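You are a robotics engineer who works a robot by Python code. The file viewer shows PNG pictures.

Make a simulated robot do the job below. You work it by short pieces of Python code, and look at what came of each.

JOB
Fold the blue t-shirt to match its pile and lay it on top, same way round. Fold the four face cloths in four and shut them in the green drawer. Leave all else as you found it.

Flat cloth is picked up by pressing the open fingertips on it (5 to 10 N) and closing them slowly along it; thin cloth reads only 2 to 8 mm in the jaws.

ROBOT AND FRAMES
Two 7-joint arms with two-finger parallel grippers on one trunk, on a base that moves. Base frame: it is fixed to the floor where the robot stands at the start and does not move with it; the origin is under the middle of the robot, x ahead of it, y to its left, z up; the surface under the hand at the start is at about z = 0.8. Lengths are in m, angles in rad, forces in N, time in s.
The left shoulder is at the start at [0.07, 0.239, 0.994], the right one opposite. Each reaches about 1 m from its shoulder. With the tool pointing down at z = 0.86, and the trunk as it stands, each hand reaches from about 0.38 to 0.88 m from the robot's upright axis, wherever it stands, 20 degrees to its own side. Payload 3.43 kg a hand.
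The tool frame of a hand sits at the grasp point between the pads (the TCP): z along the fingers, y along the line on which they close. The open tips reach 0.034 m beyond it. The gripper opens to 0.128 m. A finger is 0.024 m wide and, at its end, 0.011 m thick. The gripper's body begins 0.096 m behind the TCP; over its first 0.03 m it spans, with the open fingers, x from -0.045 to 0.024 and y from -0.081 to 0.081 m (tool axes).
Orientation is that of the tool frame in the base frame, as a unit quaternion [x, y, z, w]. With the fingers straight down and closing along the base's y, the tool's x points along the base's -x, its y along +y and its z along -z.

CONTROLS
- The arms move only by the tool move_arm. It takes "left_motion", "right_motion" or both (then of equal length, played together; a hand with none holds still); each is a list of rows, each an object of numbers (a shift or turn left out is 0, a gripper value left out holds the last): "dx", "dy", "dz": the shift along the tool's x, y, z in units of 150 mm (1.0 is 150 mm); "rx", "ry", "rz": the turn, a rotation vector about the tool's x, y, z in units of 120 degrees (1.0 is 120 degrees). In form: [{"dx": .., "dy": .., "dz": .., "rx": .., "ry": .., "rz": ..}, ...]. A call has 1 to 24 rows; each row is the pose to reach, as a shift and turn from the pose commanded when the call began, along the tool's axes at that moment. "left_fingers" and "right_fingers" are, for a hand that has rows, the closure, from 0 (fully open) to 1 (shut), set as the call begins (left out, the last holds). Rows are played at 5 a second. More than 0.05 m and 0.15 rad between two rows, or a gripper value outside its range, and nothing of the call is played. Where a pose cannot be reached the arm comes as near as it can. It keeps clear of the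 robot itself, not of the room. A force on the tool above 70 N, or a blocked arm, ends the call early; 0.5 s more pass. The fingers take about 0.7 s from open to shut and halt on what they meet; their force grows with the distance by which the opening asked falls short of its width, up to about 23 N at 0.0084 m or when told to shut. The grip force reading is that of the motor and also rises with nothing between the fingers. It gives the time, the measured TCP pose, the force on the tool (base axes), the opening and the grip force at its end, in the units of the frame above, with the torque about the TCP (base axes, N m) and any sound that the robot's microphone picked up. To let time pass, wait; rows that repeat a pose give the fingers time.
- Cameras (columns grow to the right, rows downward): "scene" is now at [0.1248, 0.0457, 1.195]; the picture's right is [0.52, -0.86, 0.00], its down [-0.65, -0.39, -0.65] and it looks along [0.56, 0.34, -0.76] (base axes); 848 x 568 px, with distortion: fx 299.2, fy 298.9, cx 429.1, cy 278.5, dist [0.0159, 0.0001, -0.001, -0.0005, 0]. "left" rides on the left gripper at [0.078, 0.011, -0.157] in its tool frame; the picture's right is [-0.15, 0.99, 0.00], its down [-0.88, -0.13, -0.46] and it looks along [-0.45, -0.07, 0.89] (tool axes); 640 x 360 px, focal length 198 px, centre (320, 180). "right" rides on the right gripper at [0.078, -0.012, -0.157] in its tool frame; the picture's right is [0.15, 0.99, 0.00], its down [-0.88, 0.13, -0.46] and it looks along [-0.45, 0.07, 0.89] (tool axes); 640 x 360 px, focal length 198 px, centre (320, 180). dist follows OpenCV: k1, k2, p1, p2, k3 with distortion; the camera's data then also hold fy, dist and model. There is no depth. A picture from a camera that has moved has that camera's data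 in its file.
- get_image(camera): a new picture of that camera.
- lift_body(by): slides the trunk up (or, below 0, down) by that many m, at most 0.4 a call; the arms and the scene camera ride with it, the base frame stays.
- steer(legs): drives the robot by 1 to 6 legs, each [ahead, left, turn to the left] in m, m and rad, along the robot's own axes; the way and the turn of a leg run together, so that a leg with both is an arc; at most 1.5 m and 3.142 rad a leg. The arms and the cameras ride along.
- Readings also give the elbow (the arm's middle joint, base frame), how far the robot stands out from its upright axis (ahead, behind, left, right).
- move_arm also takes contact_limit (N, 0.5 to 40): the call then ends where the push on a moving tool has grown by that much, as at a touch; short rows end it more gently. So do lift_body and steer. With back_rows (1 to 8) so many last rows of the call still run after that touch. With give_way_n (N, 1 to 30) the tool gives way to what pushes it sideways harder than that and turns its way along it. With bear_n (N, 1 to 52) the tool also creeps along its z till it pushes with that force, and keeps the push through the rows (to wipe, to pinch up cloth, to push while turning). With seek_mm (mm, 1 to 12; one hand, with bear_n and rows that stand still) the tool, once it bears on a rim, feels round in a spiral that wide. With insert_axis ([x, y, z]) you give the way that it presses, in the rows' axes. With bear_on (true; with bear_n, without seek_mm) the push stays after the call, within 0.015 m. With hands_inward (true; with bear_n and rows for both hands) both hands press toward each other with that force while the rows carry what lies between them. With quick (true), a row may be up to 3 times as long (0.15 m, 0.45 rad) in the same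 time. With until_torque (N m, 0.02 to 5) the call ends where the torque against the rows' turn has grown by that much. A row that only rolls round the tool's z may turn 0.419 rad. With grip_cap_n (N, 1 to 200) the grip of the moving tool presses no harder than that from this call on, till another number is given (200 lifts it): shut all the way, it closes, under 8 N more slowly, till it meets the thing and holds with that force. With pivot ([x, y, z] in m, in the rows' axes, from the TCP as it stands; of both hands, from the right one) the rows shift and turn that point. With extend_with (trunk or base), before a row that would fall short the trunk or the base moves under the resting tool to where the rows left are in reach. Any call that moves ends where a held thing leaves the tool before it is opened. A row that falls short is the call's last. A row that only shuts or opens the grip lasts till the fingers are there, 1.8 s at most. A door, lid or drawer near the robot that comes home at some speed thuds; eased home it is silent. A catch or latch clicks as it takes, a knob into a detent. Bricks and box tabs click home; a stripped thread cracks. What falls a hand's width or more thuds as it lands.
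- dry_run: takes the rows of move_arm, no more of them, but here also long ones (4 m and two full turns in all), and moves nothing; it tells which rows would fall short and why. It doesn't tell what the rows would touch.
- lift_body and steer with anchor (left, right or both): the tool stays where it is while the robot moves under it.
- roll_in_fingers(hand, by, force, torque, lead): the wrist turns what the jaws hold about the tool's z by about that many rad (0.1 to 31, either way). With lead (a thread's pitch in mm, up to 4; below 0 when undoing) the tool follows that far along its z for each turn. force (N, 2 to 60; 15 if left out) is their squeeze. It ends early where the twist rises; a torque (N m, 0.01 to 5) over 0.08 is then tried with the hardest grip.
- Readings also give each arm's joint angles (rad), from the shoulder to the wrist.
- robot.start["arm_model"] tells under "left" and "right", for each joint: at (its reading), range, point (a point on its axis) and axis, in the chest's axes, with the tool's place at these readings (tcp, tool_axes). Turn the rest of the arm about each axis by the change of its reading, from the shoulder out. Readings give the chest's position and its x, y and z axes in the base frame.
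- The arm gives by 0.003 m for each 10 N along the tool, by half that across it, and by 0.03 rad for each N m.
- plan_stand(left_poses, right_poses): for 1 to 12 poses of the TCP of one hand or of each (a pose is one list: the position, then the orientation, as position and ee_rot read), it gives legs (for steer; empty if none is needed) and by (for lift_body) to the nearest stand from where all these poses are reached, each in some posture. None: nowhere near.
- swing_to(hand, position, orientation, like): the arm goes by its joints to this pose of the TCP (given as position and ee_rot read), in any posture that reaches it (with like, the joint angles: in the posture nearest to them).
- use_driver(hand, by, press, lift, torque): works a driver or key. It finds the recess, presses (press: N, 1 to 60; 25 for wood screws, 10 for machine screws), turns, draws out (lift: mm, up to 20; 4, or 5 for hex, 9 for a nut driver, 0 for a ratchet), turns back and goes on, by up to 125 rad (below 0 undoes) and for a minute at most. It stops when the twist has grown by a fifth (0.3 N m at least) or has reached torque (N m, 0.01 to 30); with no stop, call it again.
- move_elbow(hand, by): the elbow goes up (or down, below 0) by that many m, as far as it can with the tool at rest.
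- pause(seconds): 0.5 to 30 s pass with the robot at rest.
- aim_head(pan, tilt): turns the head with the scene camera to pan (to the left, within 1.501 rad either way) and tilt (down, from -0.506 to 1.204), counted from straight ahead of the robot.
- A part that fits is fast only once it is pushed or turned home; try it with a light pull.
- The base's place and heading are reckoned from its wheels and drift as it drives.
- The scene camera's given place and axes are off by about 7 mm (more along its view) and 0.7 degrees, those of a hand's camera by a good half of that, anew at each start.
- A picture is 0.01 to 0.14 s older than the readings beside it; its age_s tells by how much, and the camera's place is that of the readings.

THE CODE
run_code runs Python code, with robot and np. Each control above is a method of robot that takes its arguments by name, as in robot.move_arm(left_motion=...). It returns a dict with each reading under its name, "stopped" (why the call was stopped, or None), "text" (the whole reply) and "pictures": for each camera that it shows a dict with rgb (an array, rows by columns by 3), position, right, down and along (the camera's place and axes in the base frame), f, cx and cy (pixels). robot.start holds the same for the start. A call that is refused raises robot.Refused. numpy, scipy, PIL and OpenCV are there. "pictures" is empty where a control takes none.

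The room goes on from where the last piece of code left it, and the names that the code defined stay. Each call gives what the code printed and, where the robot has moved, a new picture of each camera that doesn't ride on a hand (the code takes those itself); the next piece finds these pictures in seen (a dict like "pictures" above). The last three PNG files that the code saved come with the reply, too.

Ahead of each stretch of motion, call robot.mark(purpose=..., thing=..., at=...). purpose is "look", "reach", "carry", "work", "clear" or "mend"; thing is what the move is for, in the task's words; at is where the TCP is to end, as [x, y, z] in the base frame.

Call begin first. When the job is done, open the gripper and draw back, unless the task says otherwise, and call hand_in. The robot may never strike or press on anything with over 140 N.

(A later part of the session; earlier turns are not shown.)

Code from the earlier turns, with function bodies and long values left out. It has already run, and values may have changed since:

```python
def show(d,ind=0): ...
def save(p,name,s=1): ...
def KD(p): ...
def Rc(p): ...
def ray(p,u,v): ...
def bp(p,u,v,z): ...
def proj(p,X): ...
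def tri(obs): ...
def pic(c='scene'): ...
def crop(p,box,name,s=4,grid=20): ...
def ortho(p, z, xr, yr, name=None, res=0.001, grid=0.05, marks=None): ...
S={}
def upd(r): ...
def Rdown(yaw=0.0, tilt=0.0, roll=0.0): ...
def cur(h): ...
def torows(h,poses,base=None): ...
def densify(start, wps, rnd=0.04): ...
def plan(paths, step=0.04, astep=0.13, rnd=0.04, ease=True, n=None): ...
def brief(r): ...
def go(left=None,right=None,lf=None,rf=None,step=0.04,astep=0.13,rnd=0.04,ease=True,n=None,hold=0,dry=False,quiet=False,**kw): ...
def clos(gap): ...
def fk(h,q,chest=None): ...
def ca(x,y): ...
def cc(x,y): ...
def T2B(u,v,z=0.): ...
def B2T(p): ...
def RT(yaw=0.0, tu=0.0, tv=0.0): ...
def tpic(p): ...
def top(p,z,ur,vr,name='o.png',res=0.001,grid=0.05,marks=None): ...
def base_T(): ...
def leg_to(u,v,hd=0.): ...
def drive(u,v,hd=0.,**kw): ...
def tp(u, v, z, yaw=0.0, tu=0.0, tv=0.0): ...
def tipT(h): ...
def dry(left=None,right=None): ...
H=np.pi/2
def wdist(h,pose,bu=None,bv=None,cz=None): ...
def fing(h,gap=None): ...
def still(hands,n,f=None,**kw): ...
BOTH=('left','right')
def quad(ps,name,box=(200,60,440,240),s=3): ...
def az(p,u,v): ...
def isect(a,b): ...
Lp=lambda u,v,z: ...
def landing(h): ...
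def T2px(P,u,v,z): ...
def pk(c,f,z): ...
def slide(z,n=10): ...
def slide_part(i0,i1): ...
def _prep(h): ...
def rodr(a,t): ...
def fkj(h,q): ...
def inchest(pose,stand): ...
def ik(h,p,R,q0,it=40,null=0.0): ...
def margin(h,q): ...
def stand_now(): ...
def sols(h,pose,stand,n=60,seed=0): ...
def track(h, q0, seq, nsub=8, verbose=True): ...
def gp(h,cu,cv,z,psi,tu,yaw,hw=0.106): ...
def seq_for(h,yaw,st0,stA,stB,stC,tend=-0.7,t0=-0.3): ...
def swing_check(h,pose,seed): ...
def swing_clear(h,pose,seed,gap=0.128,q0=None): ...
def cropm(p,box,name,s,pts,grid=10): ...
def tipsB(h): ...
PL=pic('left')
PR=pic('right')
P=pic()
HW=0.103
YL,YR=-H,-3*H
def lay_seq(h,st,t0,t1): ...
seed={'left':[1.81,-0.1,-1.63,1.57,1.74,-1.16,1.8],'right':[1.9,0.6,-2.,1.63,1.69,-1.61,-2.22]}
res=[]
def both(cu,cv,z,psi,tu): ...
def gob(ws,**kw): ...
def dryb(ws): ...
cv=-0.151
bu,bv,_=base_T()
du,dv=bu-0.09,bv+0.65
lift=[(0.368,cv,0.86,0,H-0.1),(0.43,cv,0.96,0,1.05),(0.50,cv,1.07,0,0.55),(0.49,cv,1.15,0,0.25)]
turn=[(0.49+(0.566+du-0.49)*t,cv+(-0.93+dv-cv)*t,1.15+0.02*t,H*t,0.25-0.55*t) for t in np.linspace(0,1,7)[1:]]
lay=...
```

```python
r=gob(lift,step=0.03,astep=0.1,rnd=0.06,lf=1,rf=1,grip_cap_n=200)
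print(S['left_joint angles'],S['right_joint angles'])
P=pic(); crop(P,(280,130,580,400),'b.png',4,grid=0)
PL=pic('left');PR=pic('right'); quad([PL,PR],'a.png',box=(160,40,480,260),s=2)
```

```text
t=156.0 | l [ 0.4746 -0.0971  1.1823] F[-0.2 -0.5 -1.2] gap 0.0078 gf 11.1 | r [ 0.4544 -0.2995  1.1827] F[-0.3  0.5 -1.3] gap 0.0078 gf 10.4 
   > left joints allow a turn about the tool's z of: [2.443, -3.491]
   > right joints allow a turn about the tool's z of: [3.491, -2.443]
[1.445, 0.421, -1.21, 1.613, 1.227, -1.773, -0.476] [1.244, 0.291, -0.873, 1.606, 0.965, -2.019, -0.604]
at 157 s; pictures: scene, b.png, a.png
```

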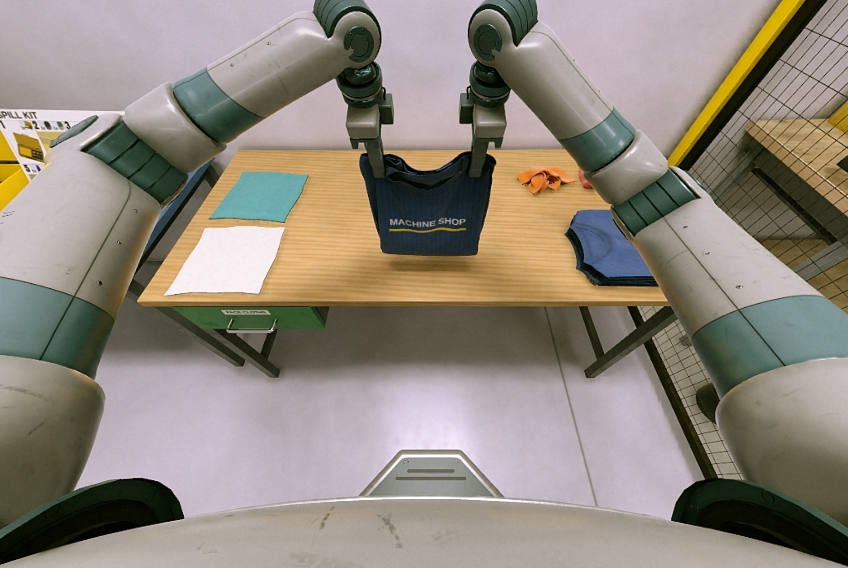

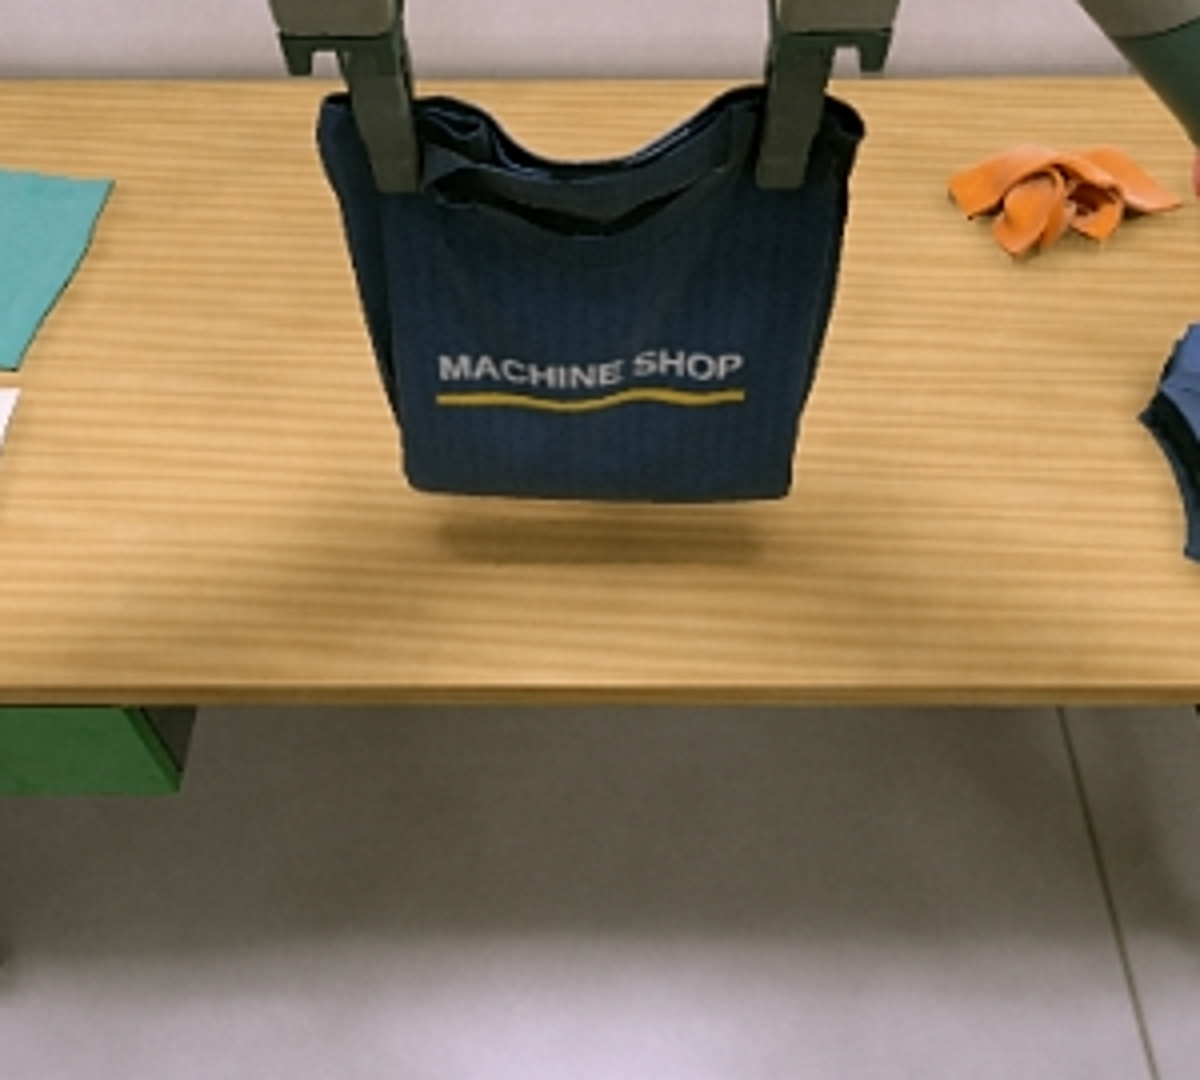

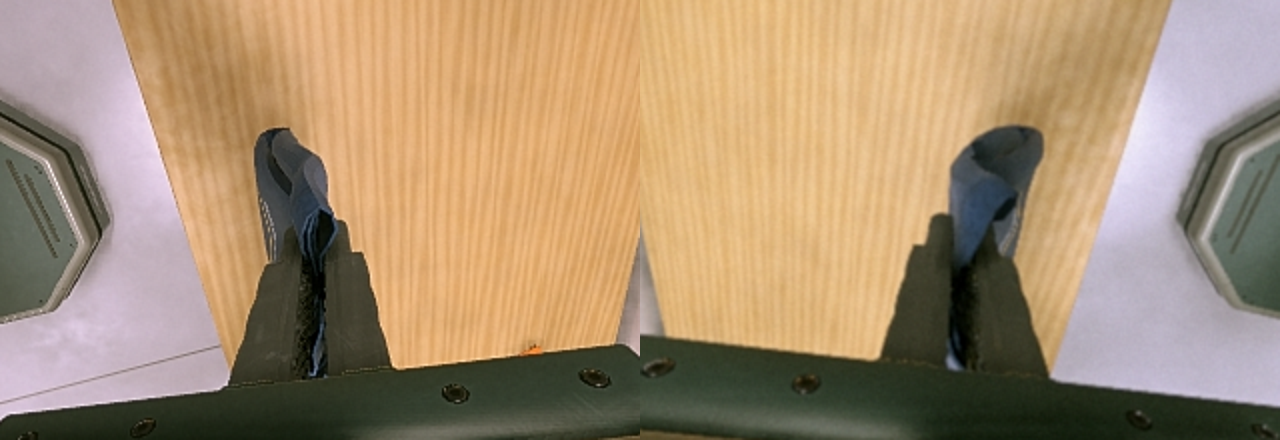

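```python
HW=0.108
turn=[(0.49+(0.566+du-0.49)*t,cv+(-0.91+dv-cv)*t,1.15+0.025*t,H*t,0.25-0.55*t) for t in np.linspace(0,1,7)[1:]]
dryb(turn+lay)
r=gob(turn,step=0.03,astep=0.09,dry=True)
if 'every row' in r['text']:
    r=gob(turn,step=0.03,astep=0.09)
    print(S['left_joint angles'],S['right_joint angles'],S['stands out'],B2T(S['right_elbow']),tipT('left'),tipT('right'))
```

```text
every row is in reach
dry 20 rows: every row is in reach
t=165.4 | l [ 0.1135 -0.4149  1.2069] F[-0.1  0.2 -0.9] gap 0.0078 gf 10.3 | r [ 0.3285 -0.4367  1.208 ] F[ 0.2 -0.7 -1.3] gap 0.0078 gf 10.1 
   > left joints allow a turn about the tool's z of: [4.887, -0.873]
   > right joints allow a turn about the tool's z of: [5.061, -0.873]
[1.663, -0.162, -1.424, 1.862, 1.559, -1.405, 2.039] [1.876, 0.641, -1.775, 1.838, 1.681, -1.768, -1.984] [0.69, 0.3, 0.31, 0.55] [ 0.2024 -0.6249  1.456 ] [ 0.1544 -0.4115  1.1744] [ 0.3703 -0.4118  1.1755]
at 166 s; pictures: scene
```

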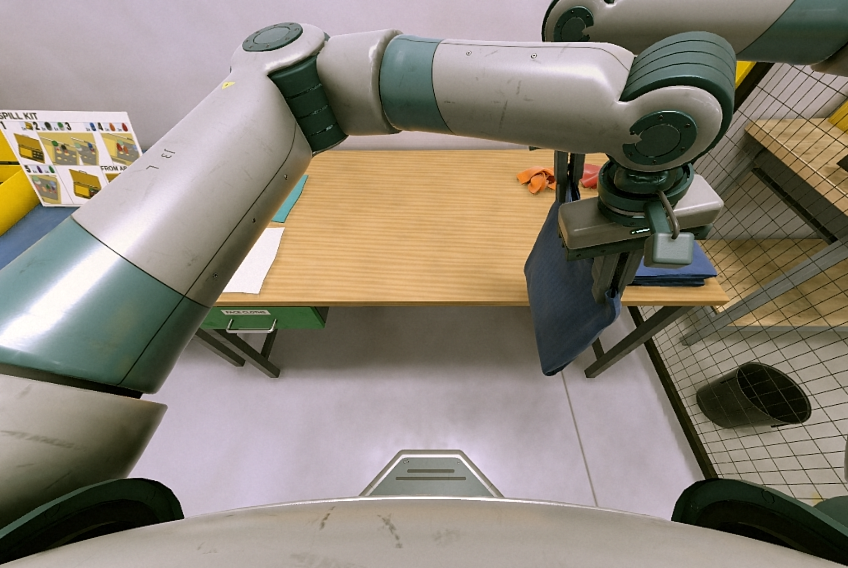

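```python
drive(0.09,-0.65)
print(tipT('left'),tipT('right'))
P=pic(); top(P,0.857,(0.3,0.85),(-1.1,-0.45),'o.png',res=0.0007)
PL=pic('left');PR=pic('right'); save(PL,'a.png',2); save(PR,'b.png',2)
```

```text
t=170.7 | l [ 0.3613 -0.9483  1.207 ] F[-0.2 -0.2 -1.6] gap 0.0078 gf 10.9 | r [ 0.5766 -0.971   1.2083] F[ 0.   0.3 -1.4] gap 0.0078 gf 10.8 
base [ 0.0867 -0.6576  0.    ]
[ 0.4541 -0.9175  1.1745] [ 0.6705 -0.9186  1.1758]
at 171 s; pictures: scene, o.png, a.png, b.png
```

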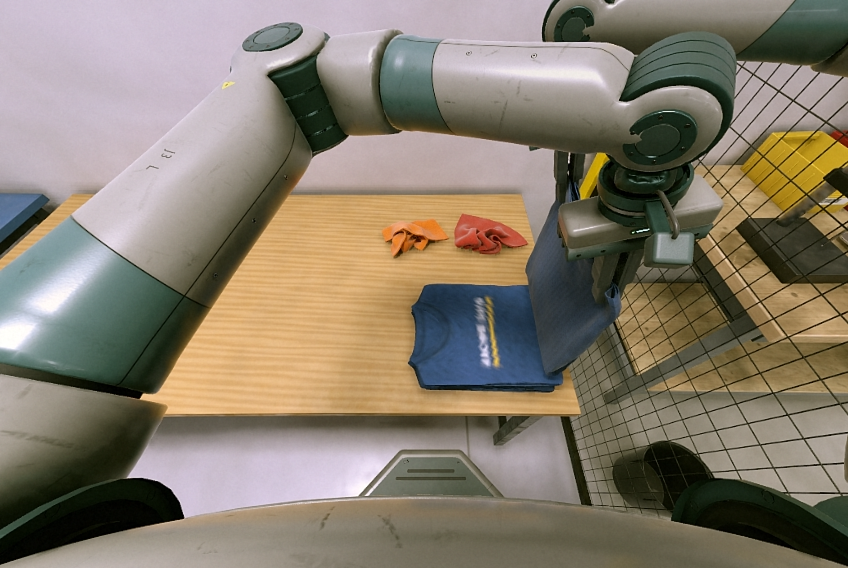

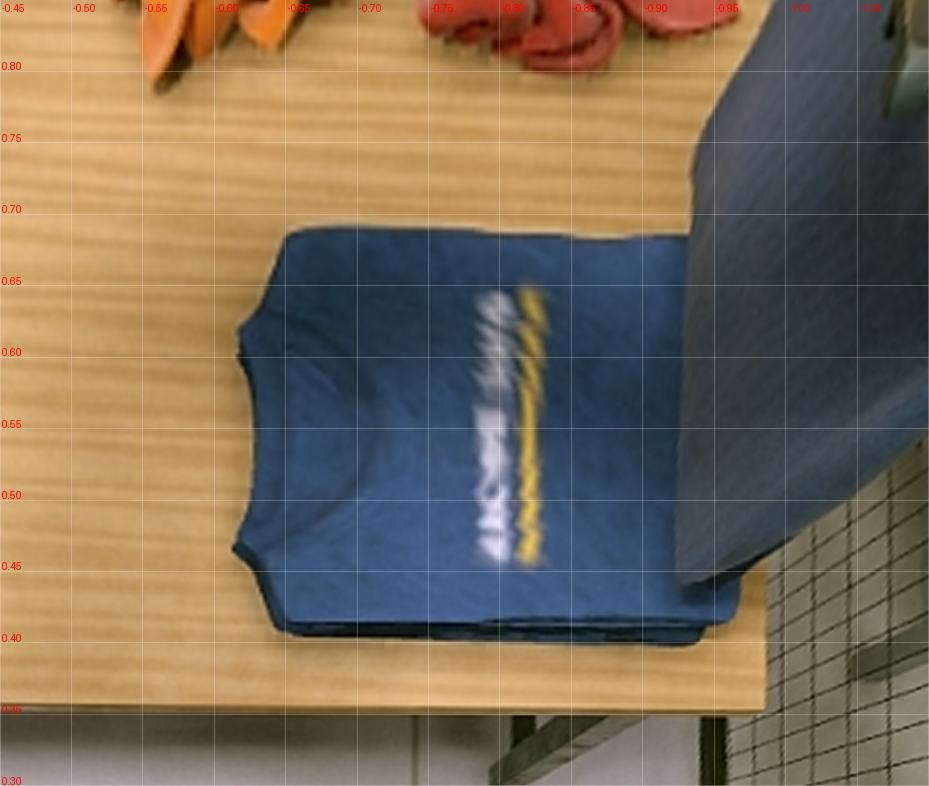

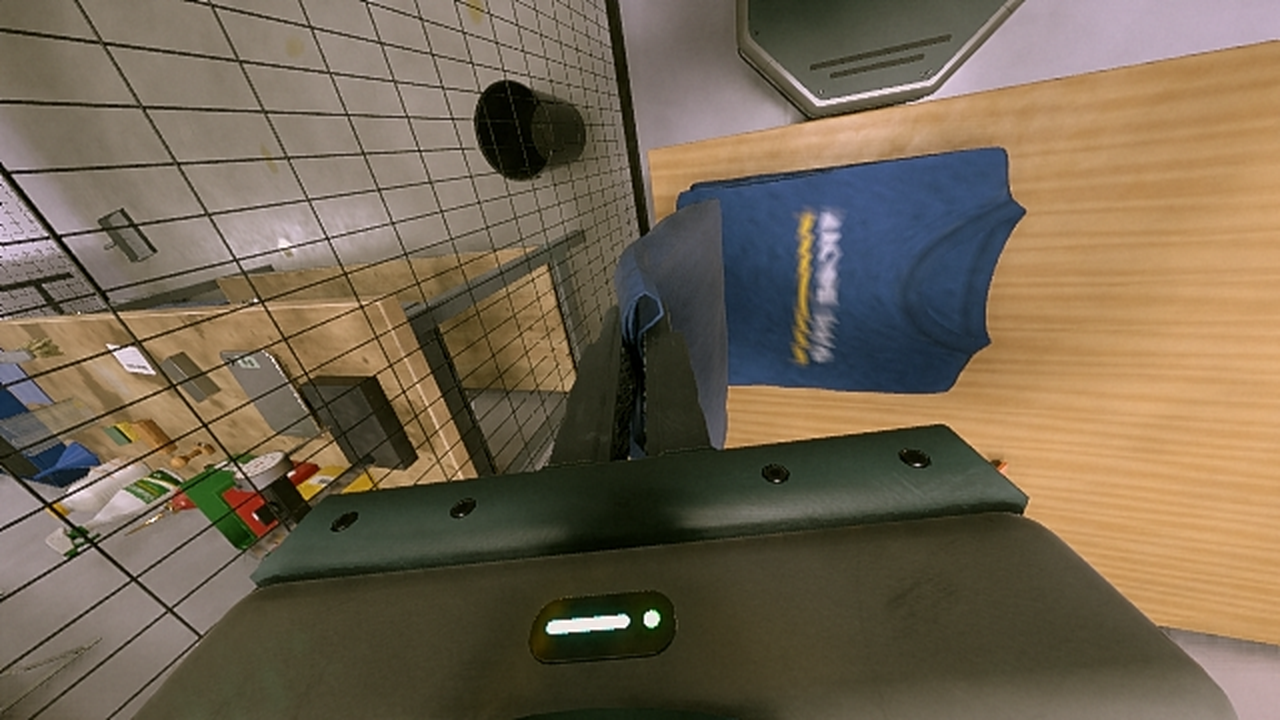

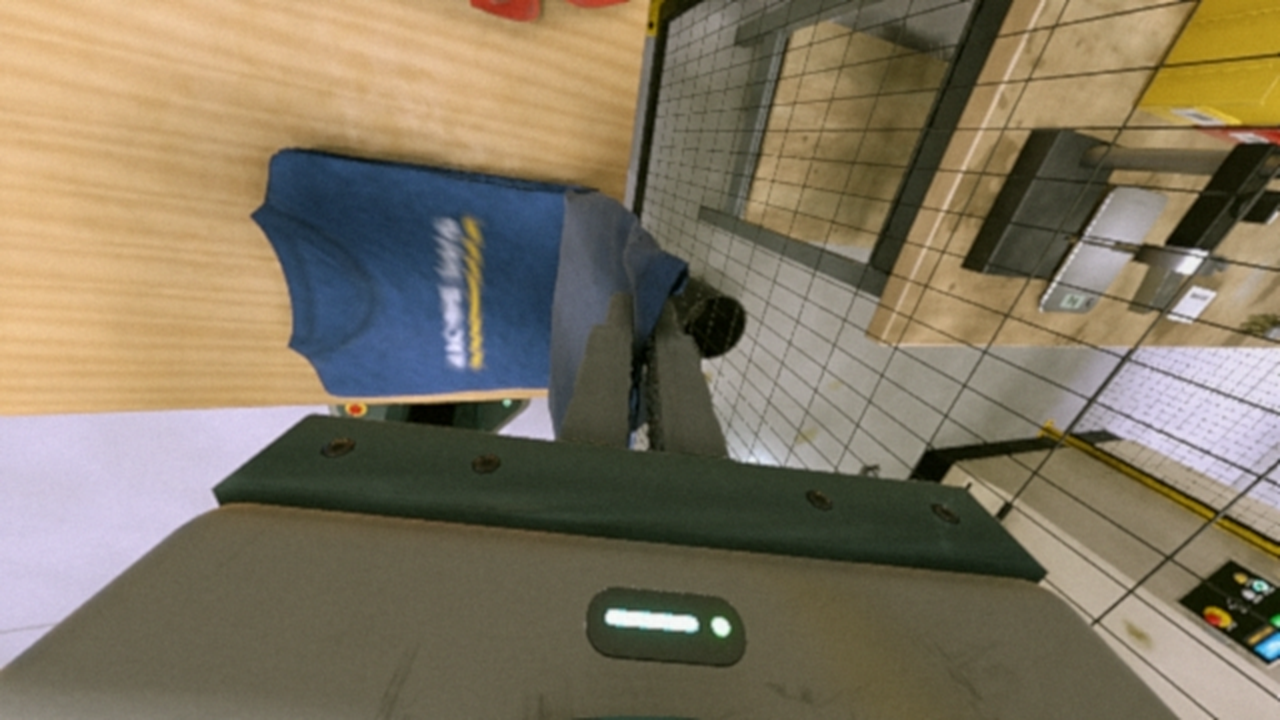

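```python
crop(P,(400,270,580,400),'a.png',7,grid=10); crop(PL,(320,60,530,230),'b.png',6,grid=10); crop(PR,(110,60,350,220),'c.png',5,grid=10)
```

```text
at 171 s; pictures: a.png, b.png, c.png
```

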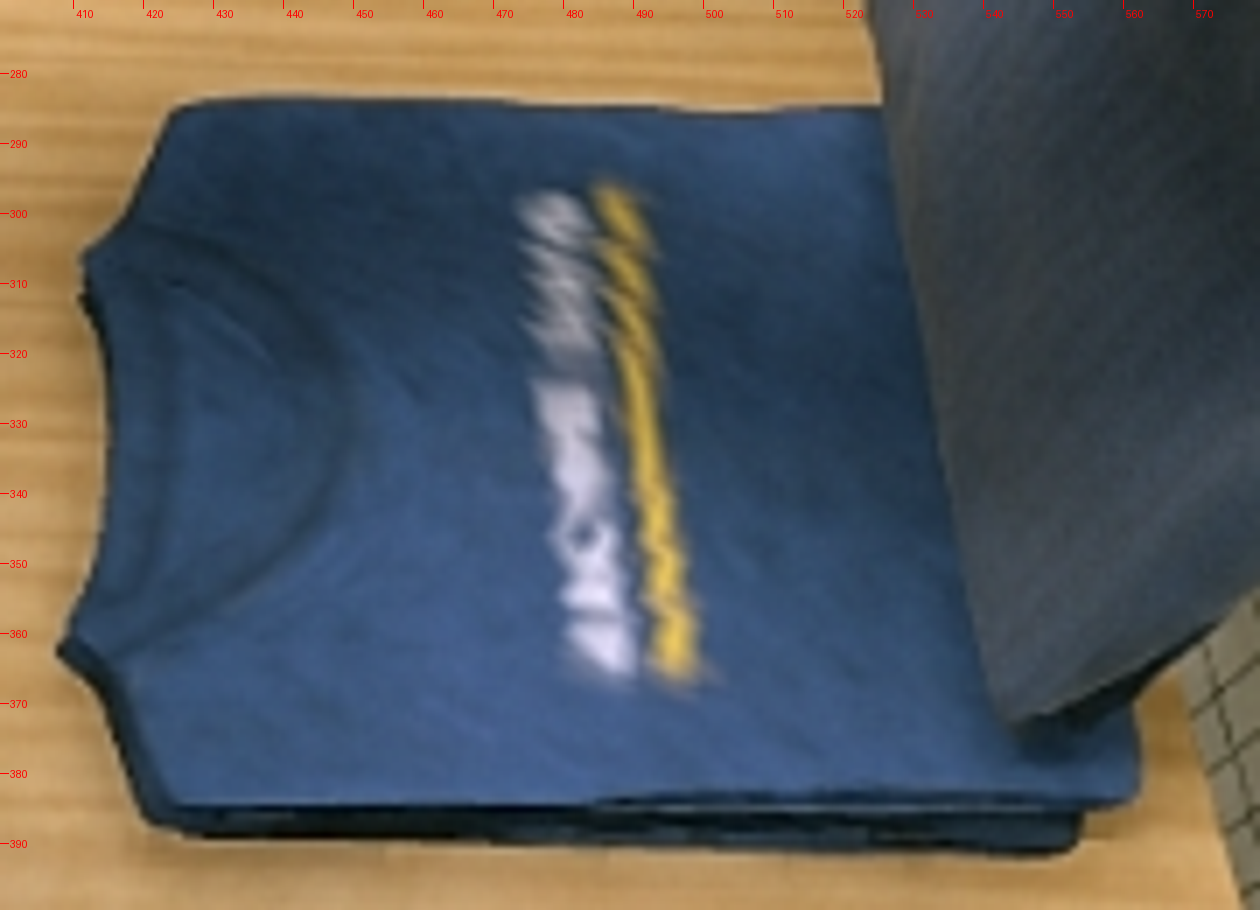

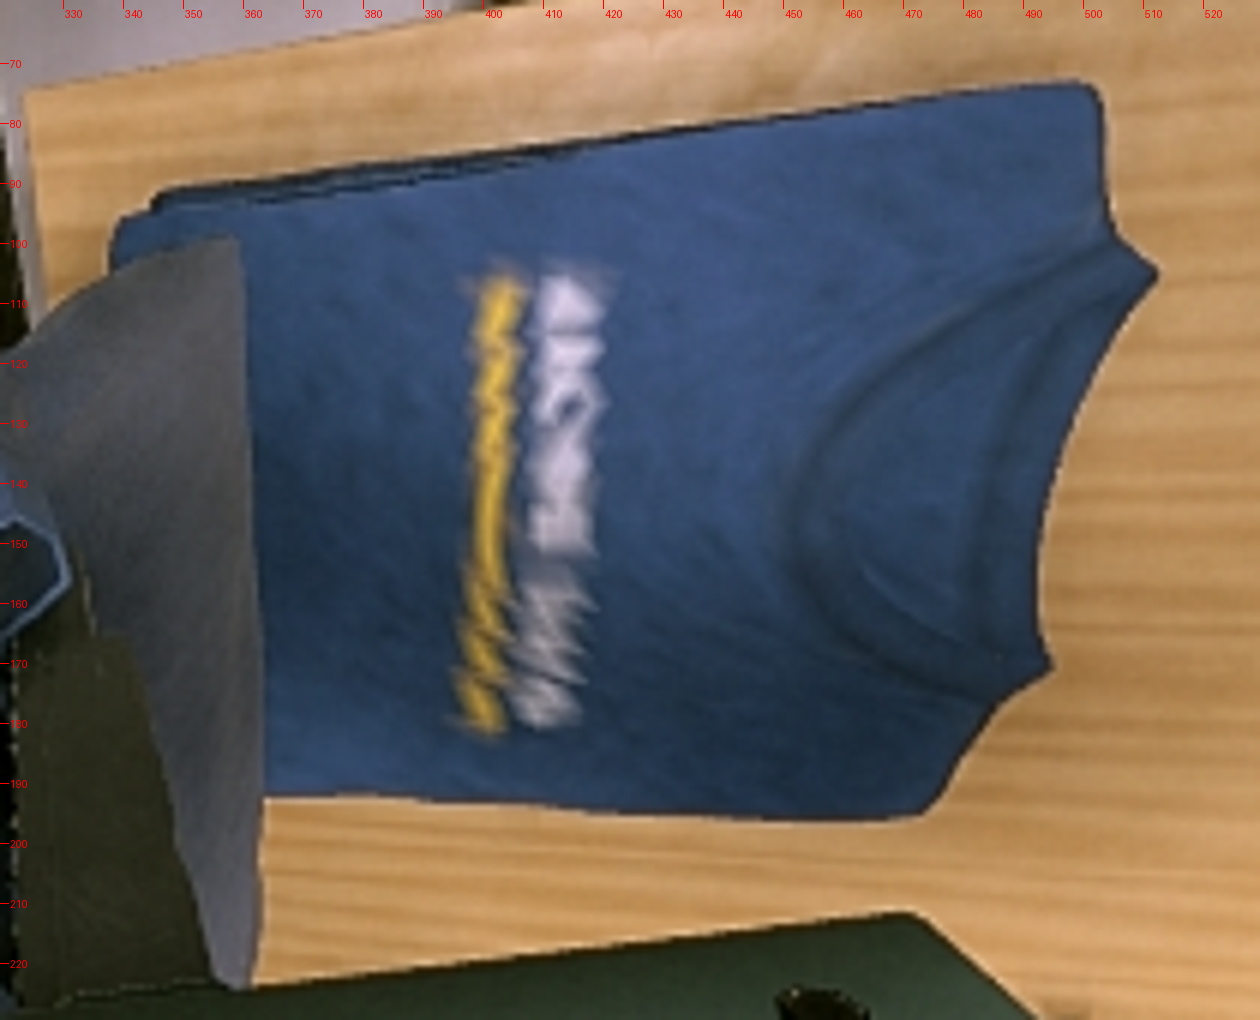

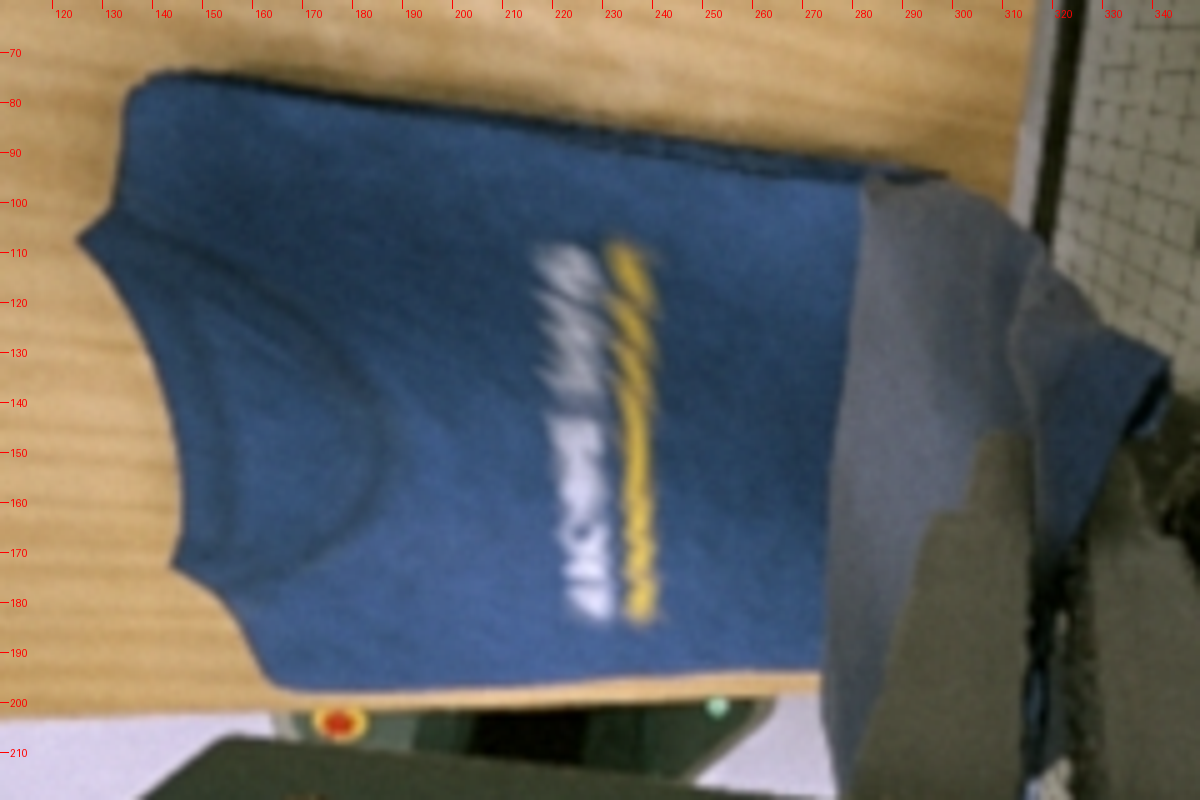

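```python
def sS(x,y): return (P,400+x/7-.5+0.0,270+y/7-.5-2.3)
def sL(x,y): return (PL,320+x/6-.5,60+y/6-.5)
def sR(x,y): return (PR,110+x/5-.5+0.8,60+y/5-.5+4)
for n,o in [('near neck',[sS(70,637),sL(1160,272),sR(170,566)]),('far neck',[sS(80,255),sL(1055,665),sR(75,240)]),('near shoulder',[sS(170,802),sL(1098,88),sR(272,686)]),('far shoulder',[sS(176,107),sL(928,813),sR(135,90)]),('print near',[sS(675,682),sL(502,278),sR(640,622)]),('print far',[sS(612,186),sL(485,733),sR(625,246)]),('near fold',[sS(1138,796),sL(115,220)]),('packet bottom near',[sS(1012,722),sL(228,237)])]:
    X,e=tri(o); print(n,B2T(X),e)
```

```text
near neck [ 0.4822 -0.6147  0.8425] [0.0007, 0.0022, 0.0029]
far neck [ 0.6306 -0.6143  0.8438] [0.0033, 0.0047, 0.0024]
near shoulder [ 0.4218 -0.6492  0.8567] [0.0014, 0.0022, 0.0036]
far shoulder [ 0.691  -0.6509  0.857 ] [0.0034, 0.0042, 0.0016]
print near [ 0.4576 -0.8187  0.8619] [0.0007, 0.0023, 0.0018]
print far [ 0.6514 -0.8199  0.86  ] [0.0027, 0.0035, 0.0022]
near fold [ 0.4191 -0.9604  0.8655] [0.0004, 0.0004]
packet bottom near [ 0.4274 -0.9105  0.9083] [0.0024, 0.0024]
at 171 s; pictures: none, as the robot has not moved
```

```python
cu=0.555; vb=-0.948; zb=0.863
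lay=[(cu,vb+0.004,zb+0.292,H,-0.3)]+[(cu,vb+a,zb+h,H,t) for a,h,t in[(0.02,0.272,-0.32),(0.08,0.217,-0.4),(0.17,0.132,-0.52),(0.25,0.05,-0.63),(0.274,0.024,-0.68)]]
dryb(lay+[(cu,vb+0.34,zb+0.03,H,-0.6)])
r=gob(lay,step=0.022,rnd=0.02,dry=True)
if 'every row' in r['text']:
    r=gob(lay,step=0.022,rnd=0.02)
    print(tipT('left'),tipT('right'))
    P=pic(); top(P,0.875,(0.3,0.85),(-1.1,-0.45),'o.png',res=0.0007)
    PL=pic('left');PR=pic('right'); save(PL,'a.png',2); save(PR,'b.png',2)
```

```text
every row is in reach
dry 21 rows: every row is in reach
t=176.9 | l [ 0.3797 -0.694   0.9137] F[-0.8  0.  -1.3] gap 0.0078 gf 10.8 | r [ 0.5945 -0.7158  0.9123] F[ 0.6 -0.4 -0.9] gap 0.0078 gf 10.8 
   > left joints allow a turn about the tool's z of: [5.934, -2.443]
   > right joints allow a turn about the tool's z of: [4.887, -1.222]
[ 0.447  -0.674   0.8873] [ 0.6631 -0.6742  0.8859]
at 177 s; pictures: scene, o.png, a.png, b.png
```

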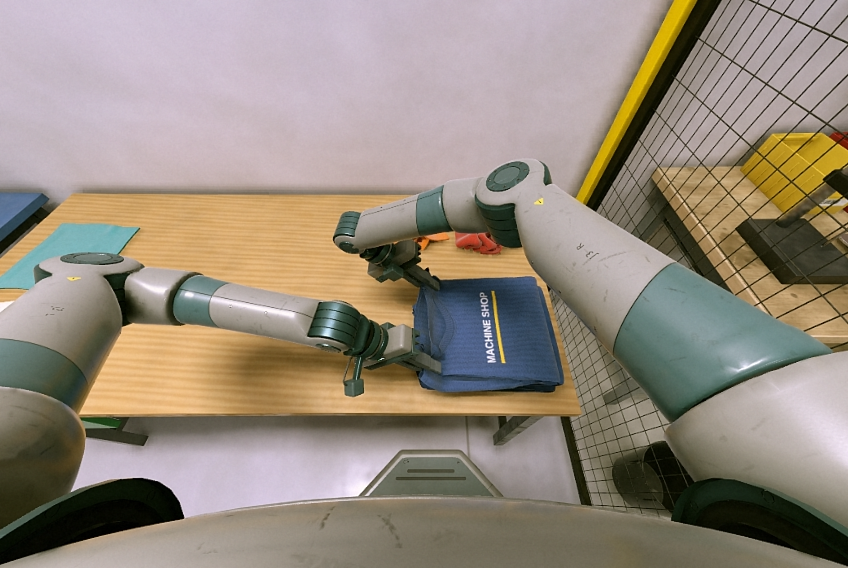

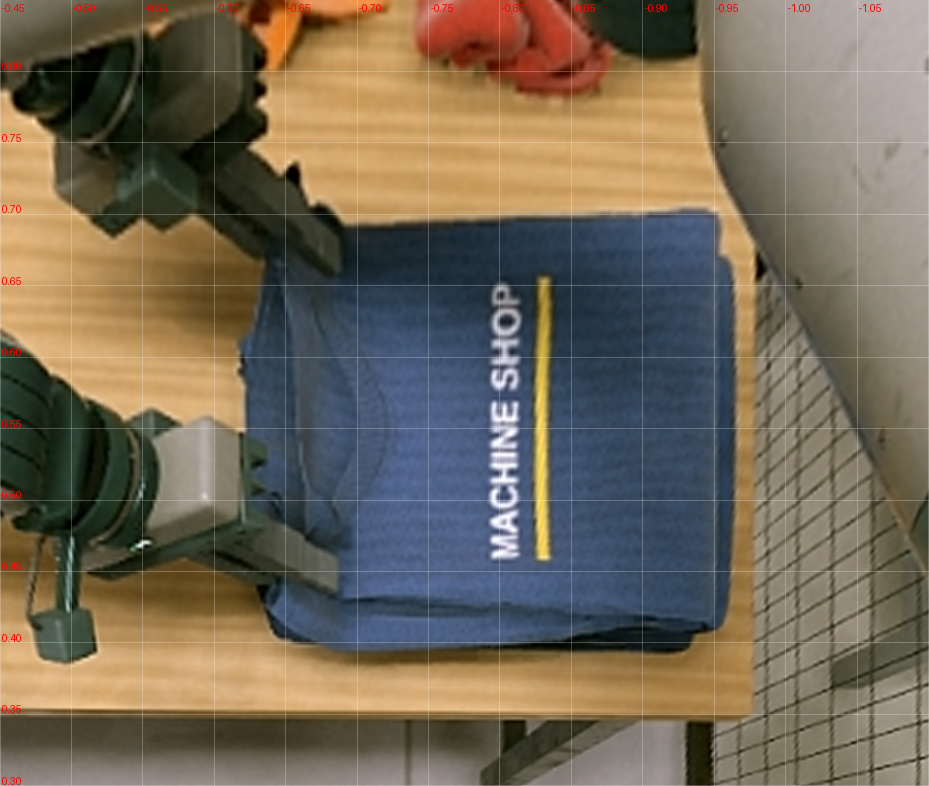

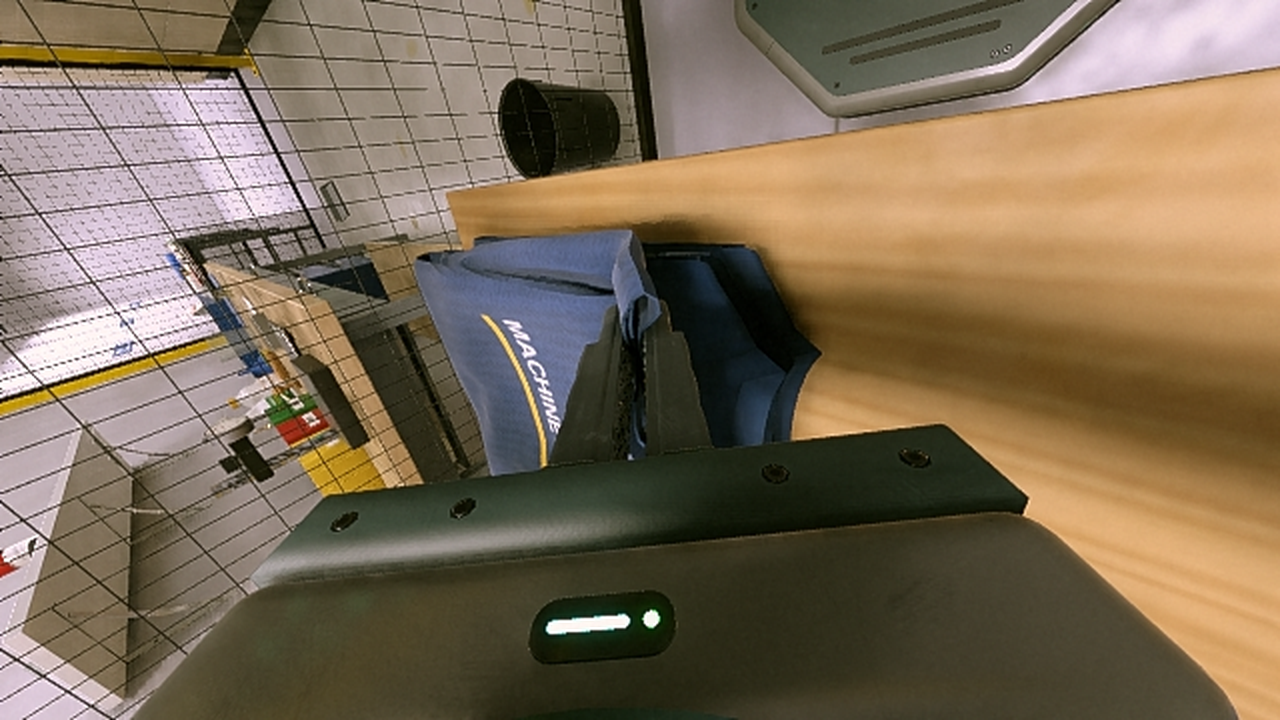

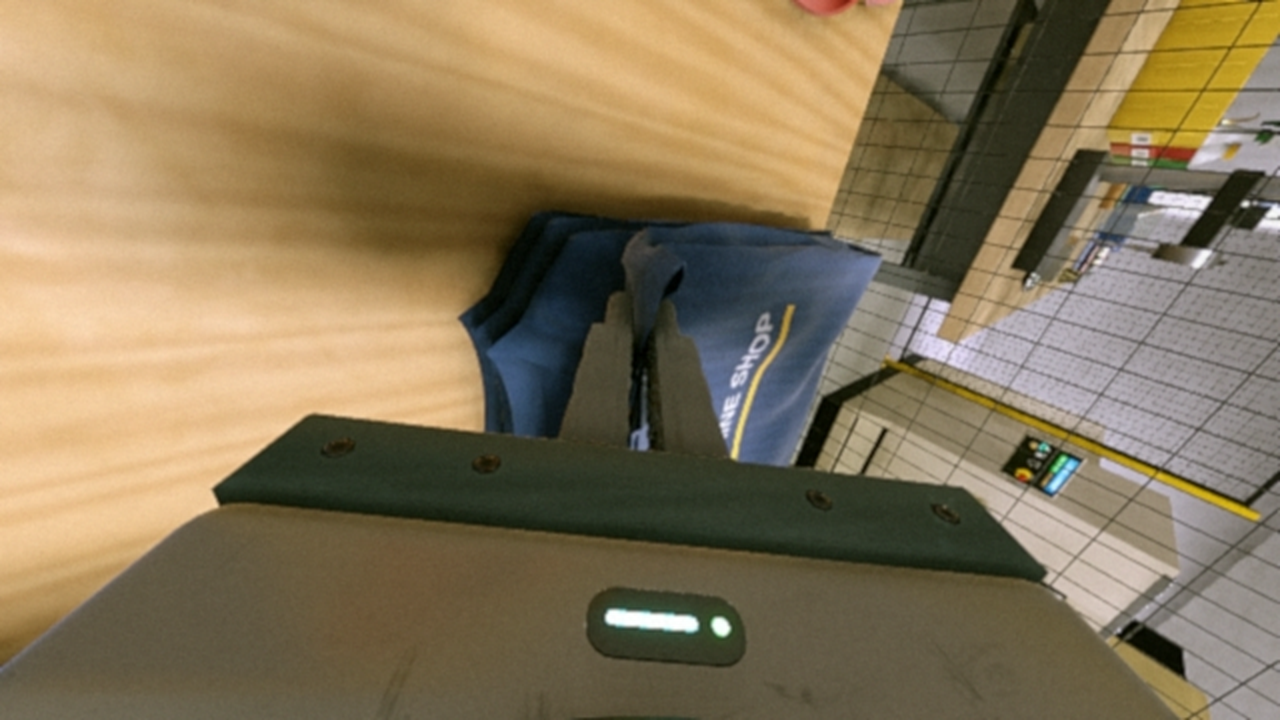

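```python
robot.mark(purpose="clear", thing="blue t-shirt on its pile", at=list(T2B(0.447,-0.56,0.94)))
out=[(0.557,-0.671,0.888,H,-0.72),(0.557,-0.615,0.884,H,-0.72),(0.557,-0.585,0.90,H,-0.55)]
dryb(out)
r=gob(out[:1],n=2,lf=clos(0.04),rf=clos(0.04))
PLa=pic('left');PRa=pic('right')
r=gob(out[1:],step=0.015,dry=True)
quad([PLa,PRa],'a.png',box=(200,80,440,250),s=3)
```

```text
every row is in reach
t=178.1 | l [ 0.3816 -0.691   0.9132] F[-2.  -0.4 -1.7] gap 0.0399 gf 0.2 | r [ 0.5969 -0.7116  0.9132] F[ 1.3 -0.4 -1.6] gap 0.0399 gf 0.1 
   > left joints allow a turn about the tool's z of: [5.934, -2.443]
   > right joints allow a turn about the tool's z of: [4.887, -1.047]
dry 7 rows: every row is in reach
at 178 s; pictures: scene, a.png
```

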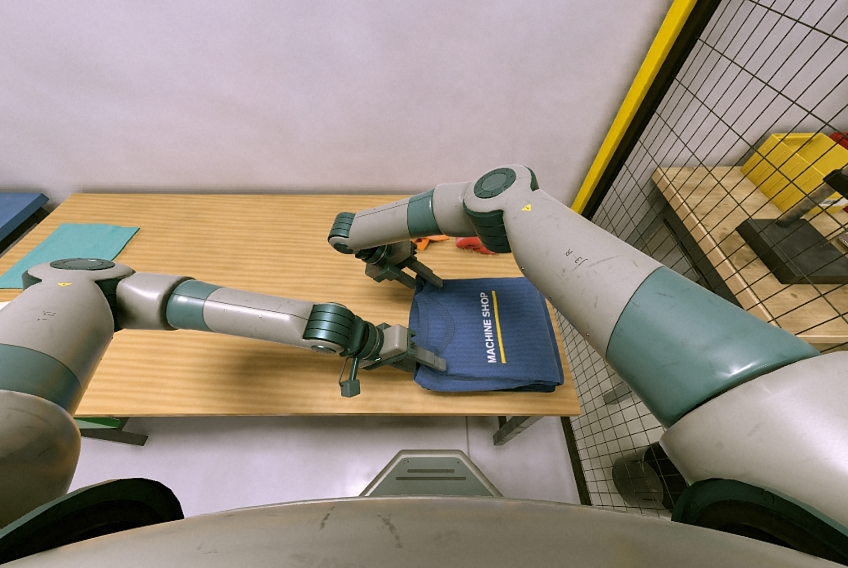

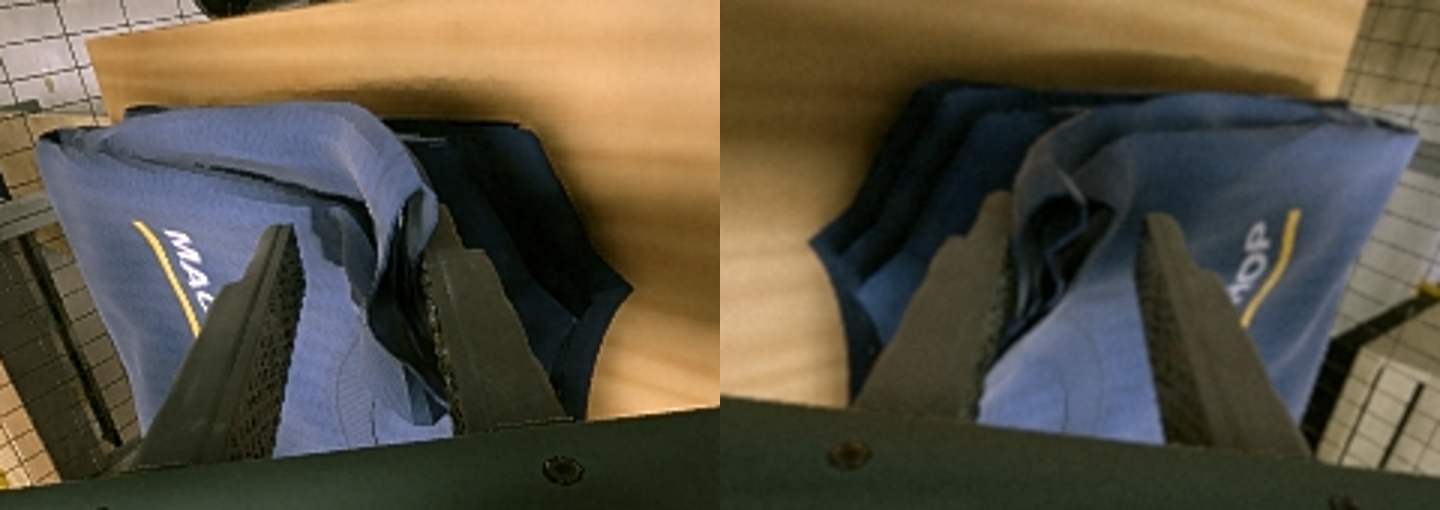

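```python
r=gob(out[1:]+[(0.557,-0.50,0.95,H,-0.3)],step=0.02,rnd=0.02)
P=pic(); top(P,0.875,(0.3,0.85),(-1.1,-0.45),'o.png',res=0.0007)
PL=pic('left');PR=pic('right'); save(PL,'a.png',2); save(PR,'b.png',2)
```

```text
t=180.9 | l [ 0.3986 -0.5313  0.982 ] F[-1.1 -0.1 -0.7] gap 0.0399 gf 0.0 | r [ 0.6131 -0.5544  0.9832] F[ 0.6 -0.5 -0.7] gap 0.0399 gf 0.1 
   > left joints allow a turn about the tool's z of: [4.887, -1.396]
   > right joints allow a turn about the tool's z of: [4.887, -1.047]
at 181 s; pictures: scene, o.png, a.png, b.png
```

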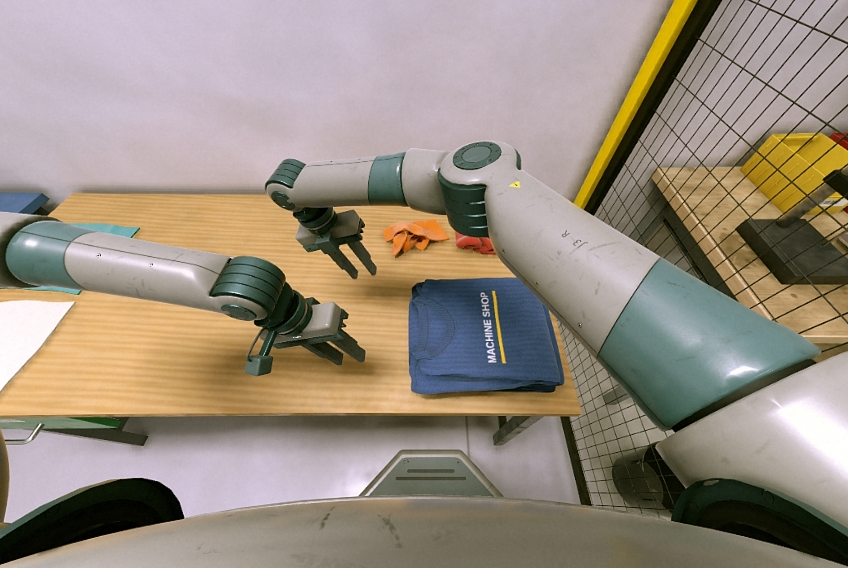

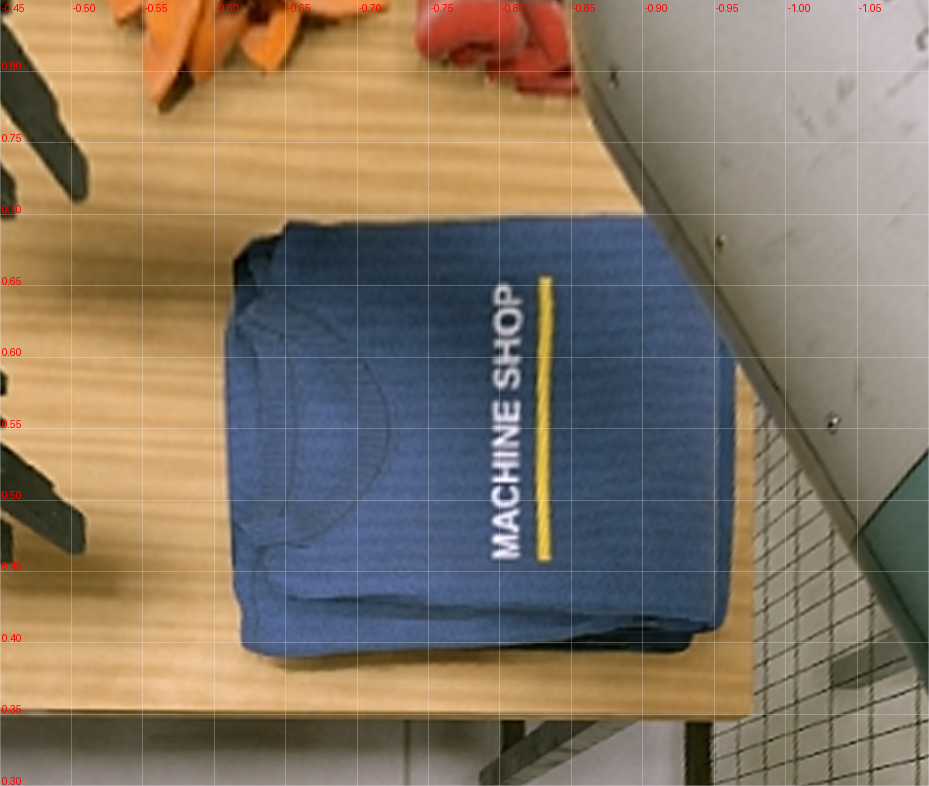

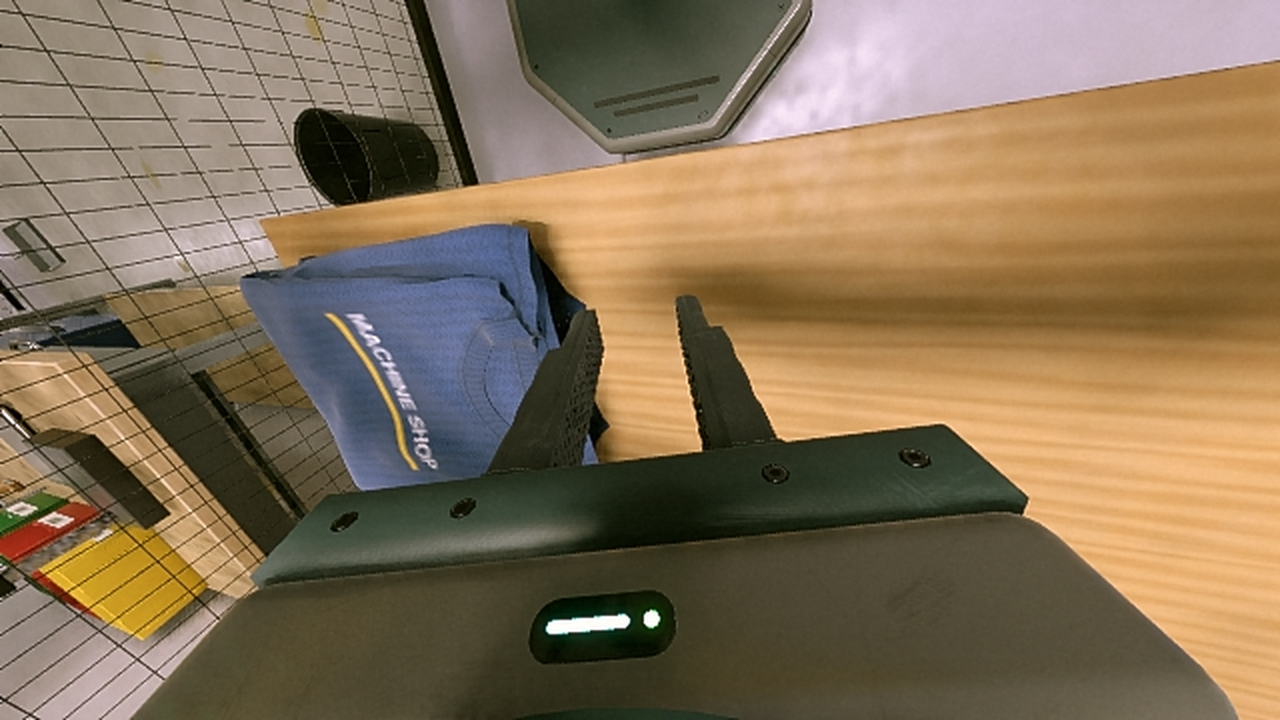

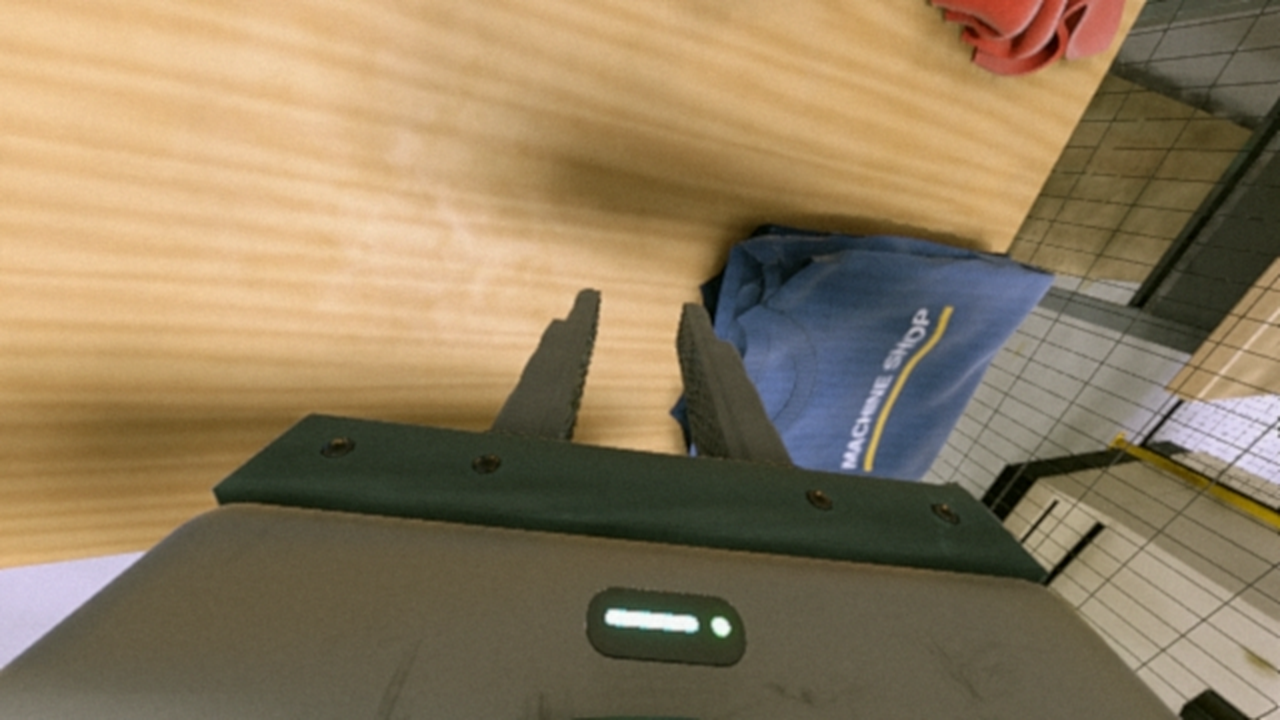

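```python
crop(P,(395,265,575,405),'a.png',7,grid=10); crop(PL,(110,100,320,250),'b.png',6,grid=10)
```

```text
at 181 s; pictures: a.png, b.png
```

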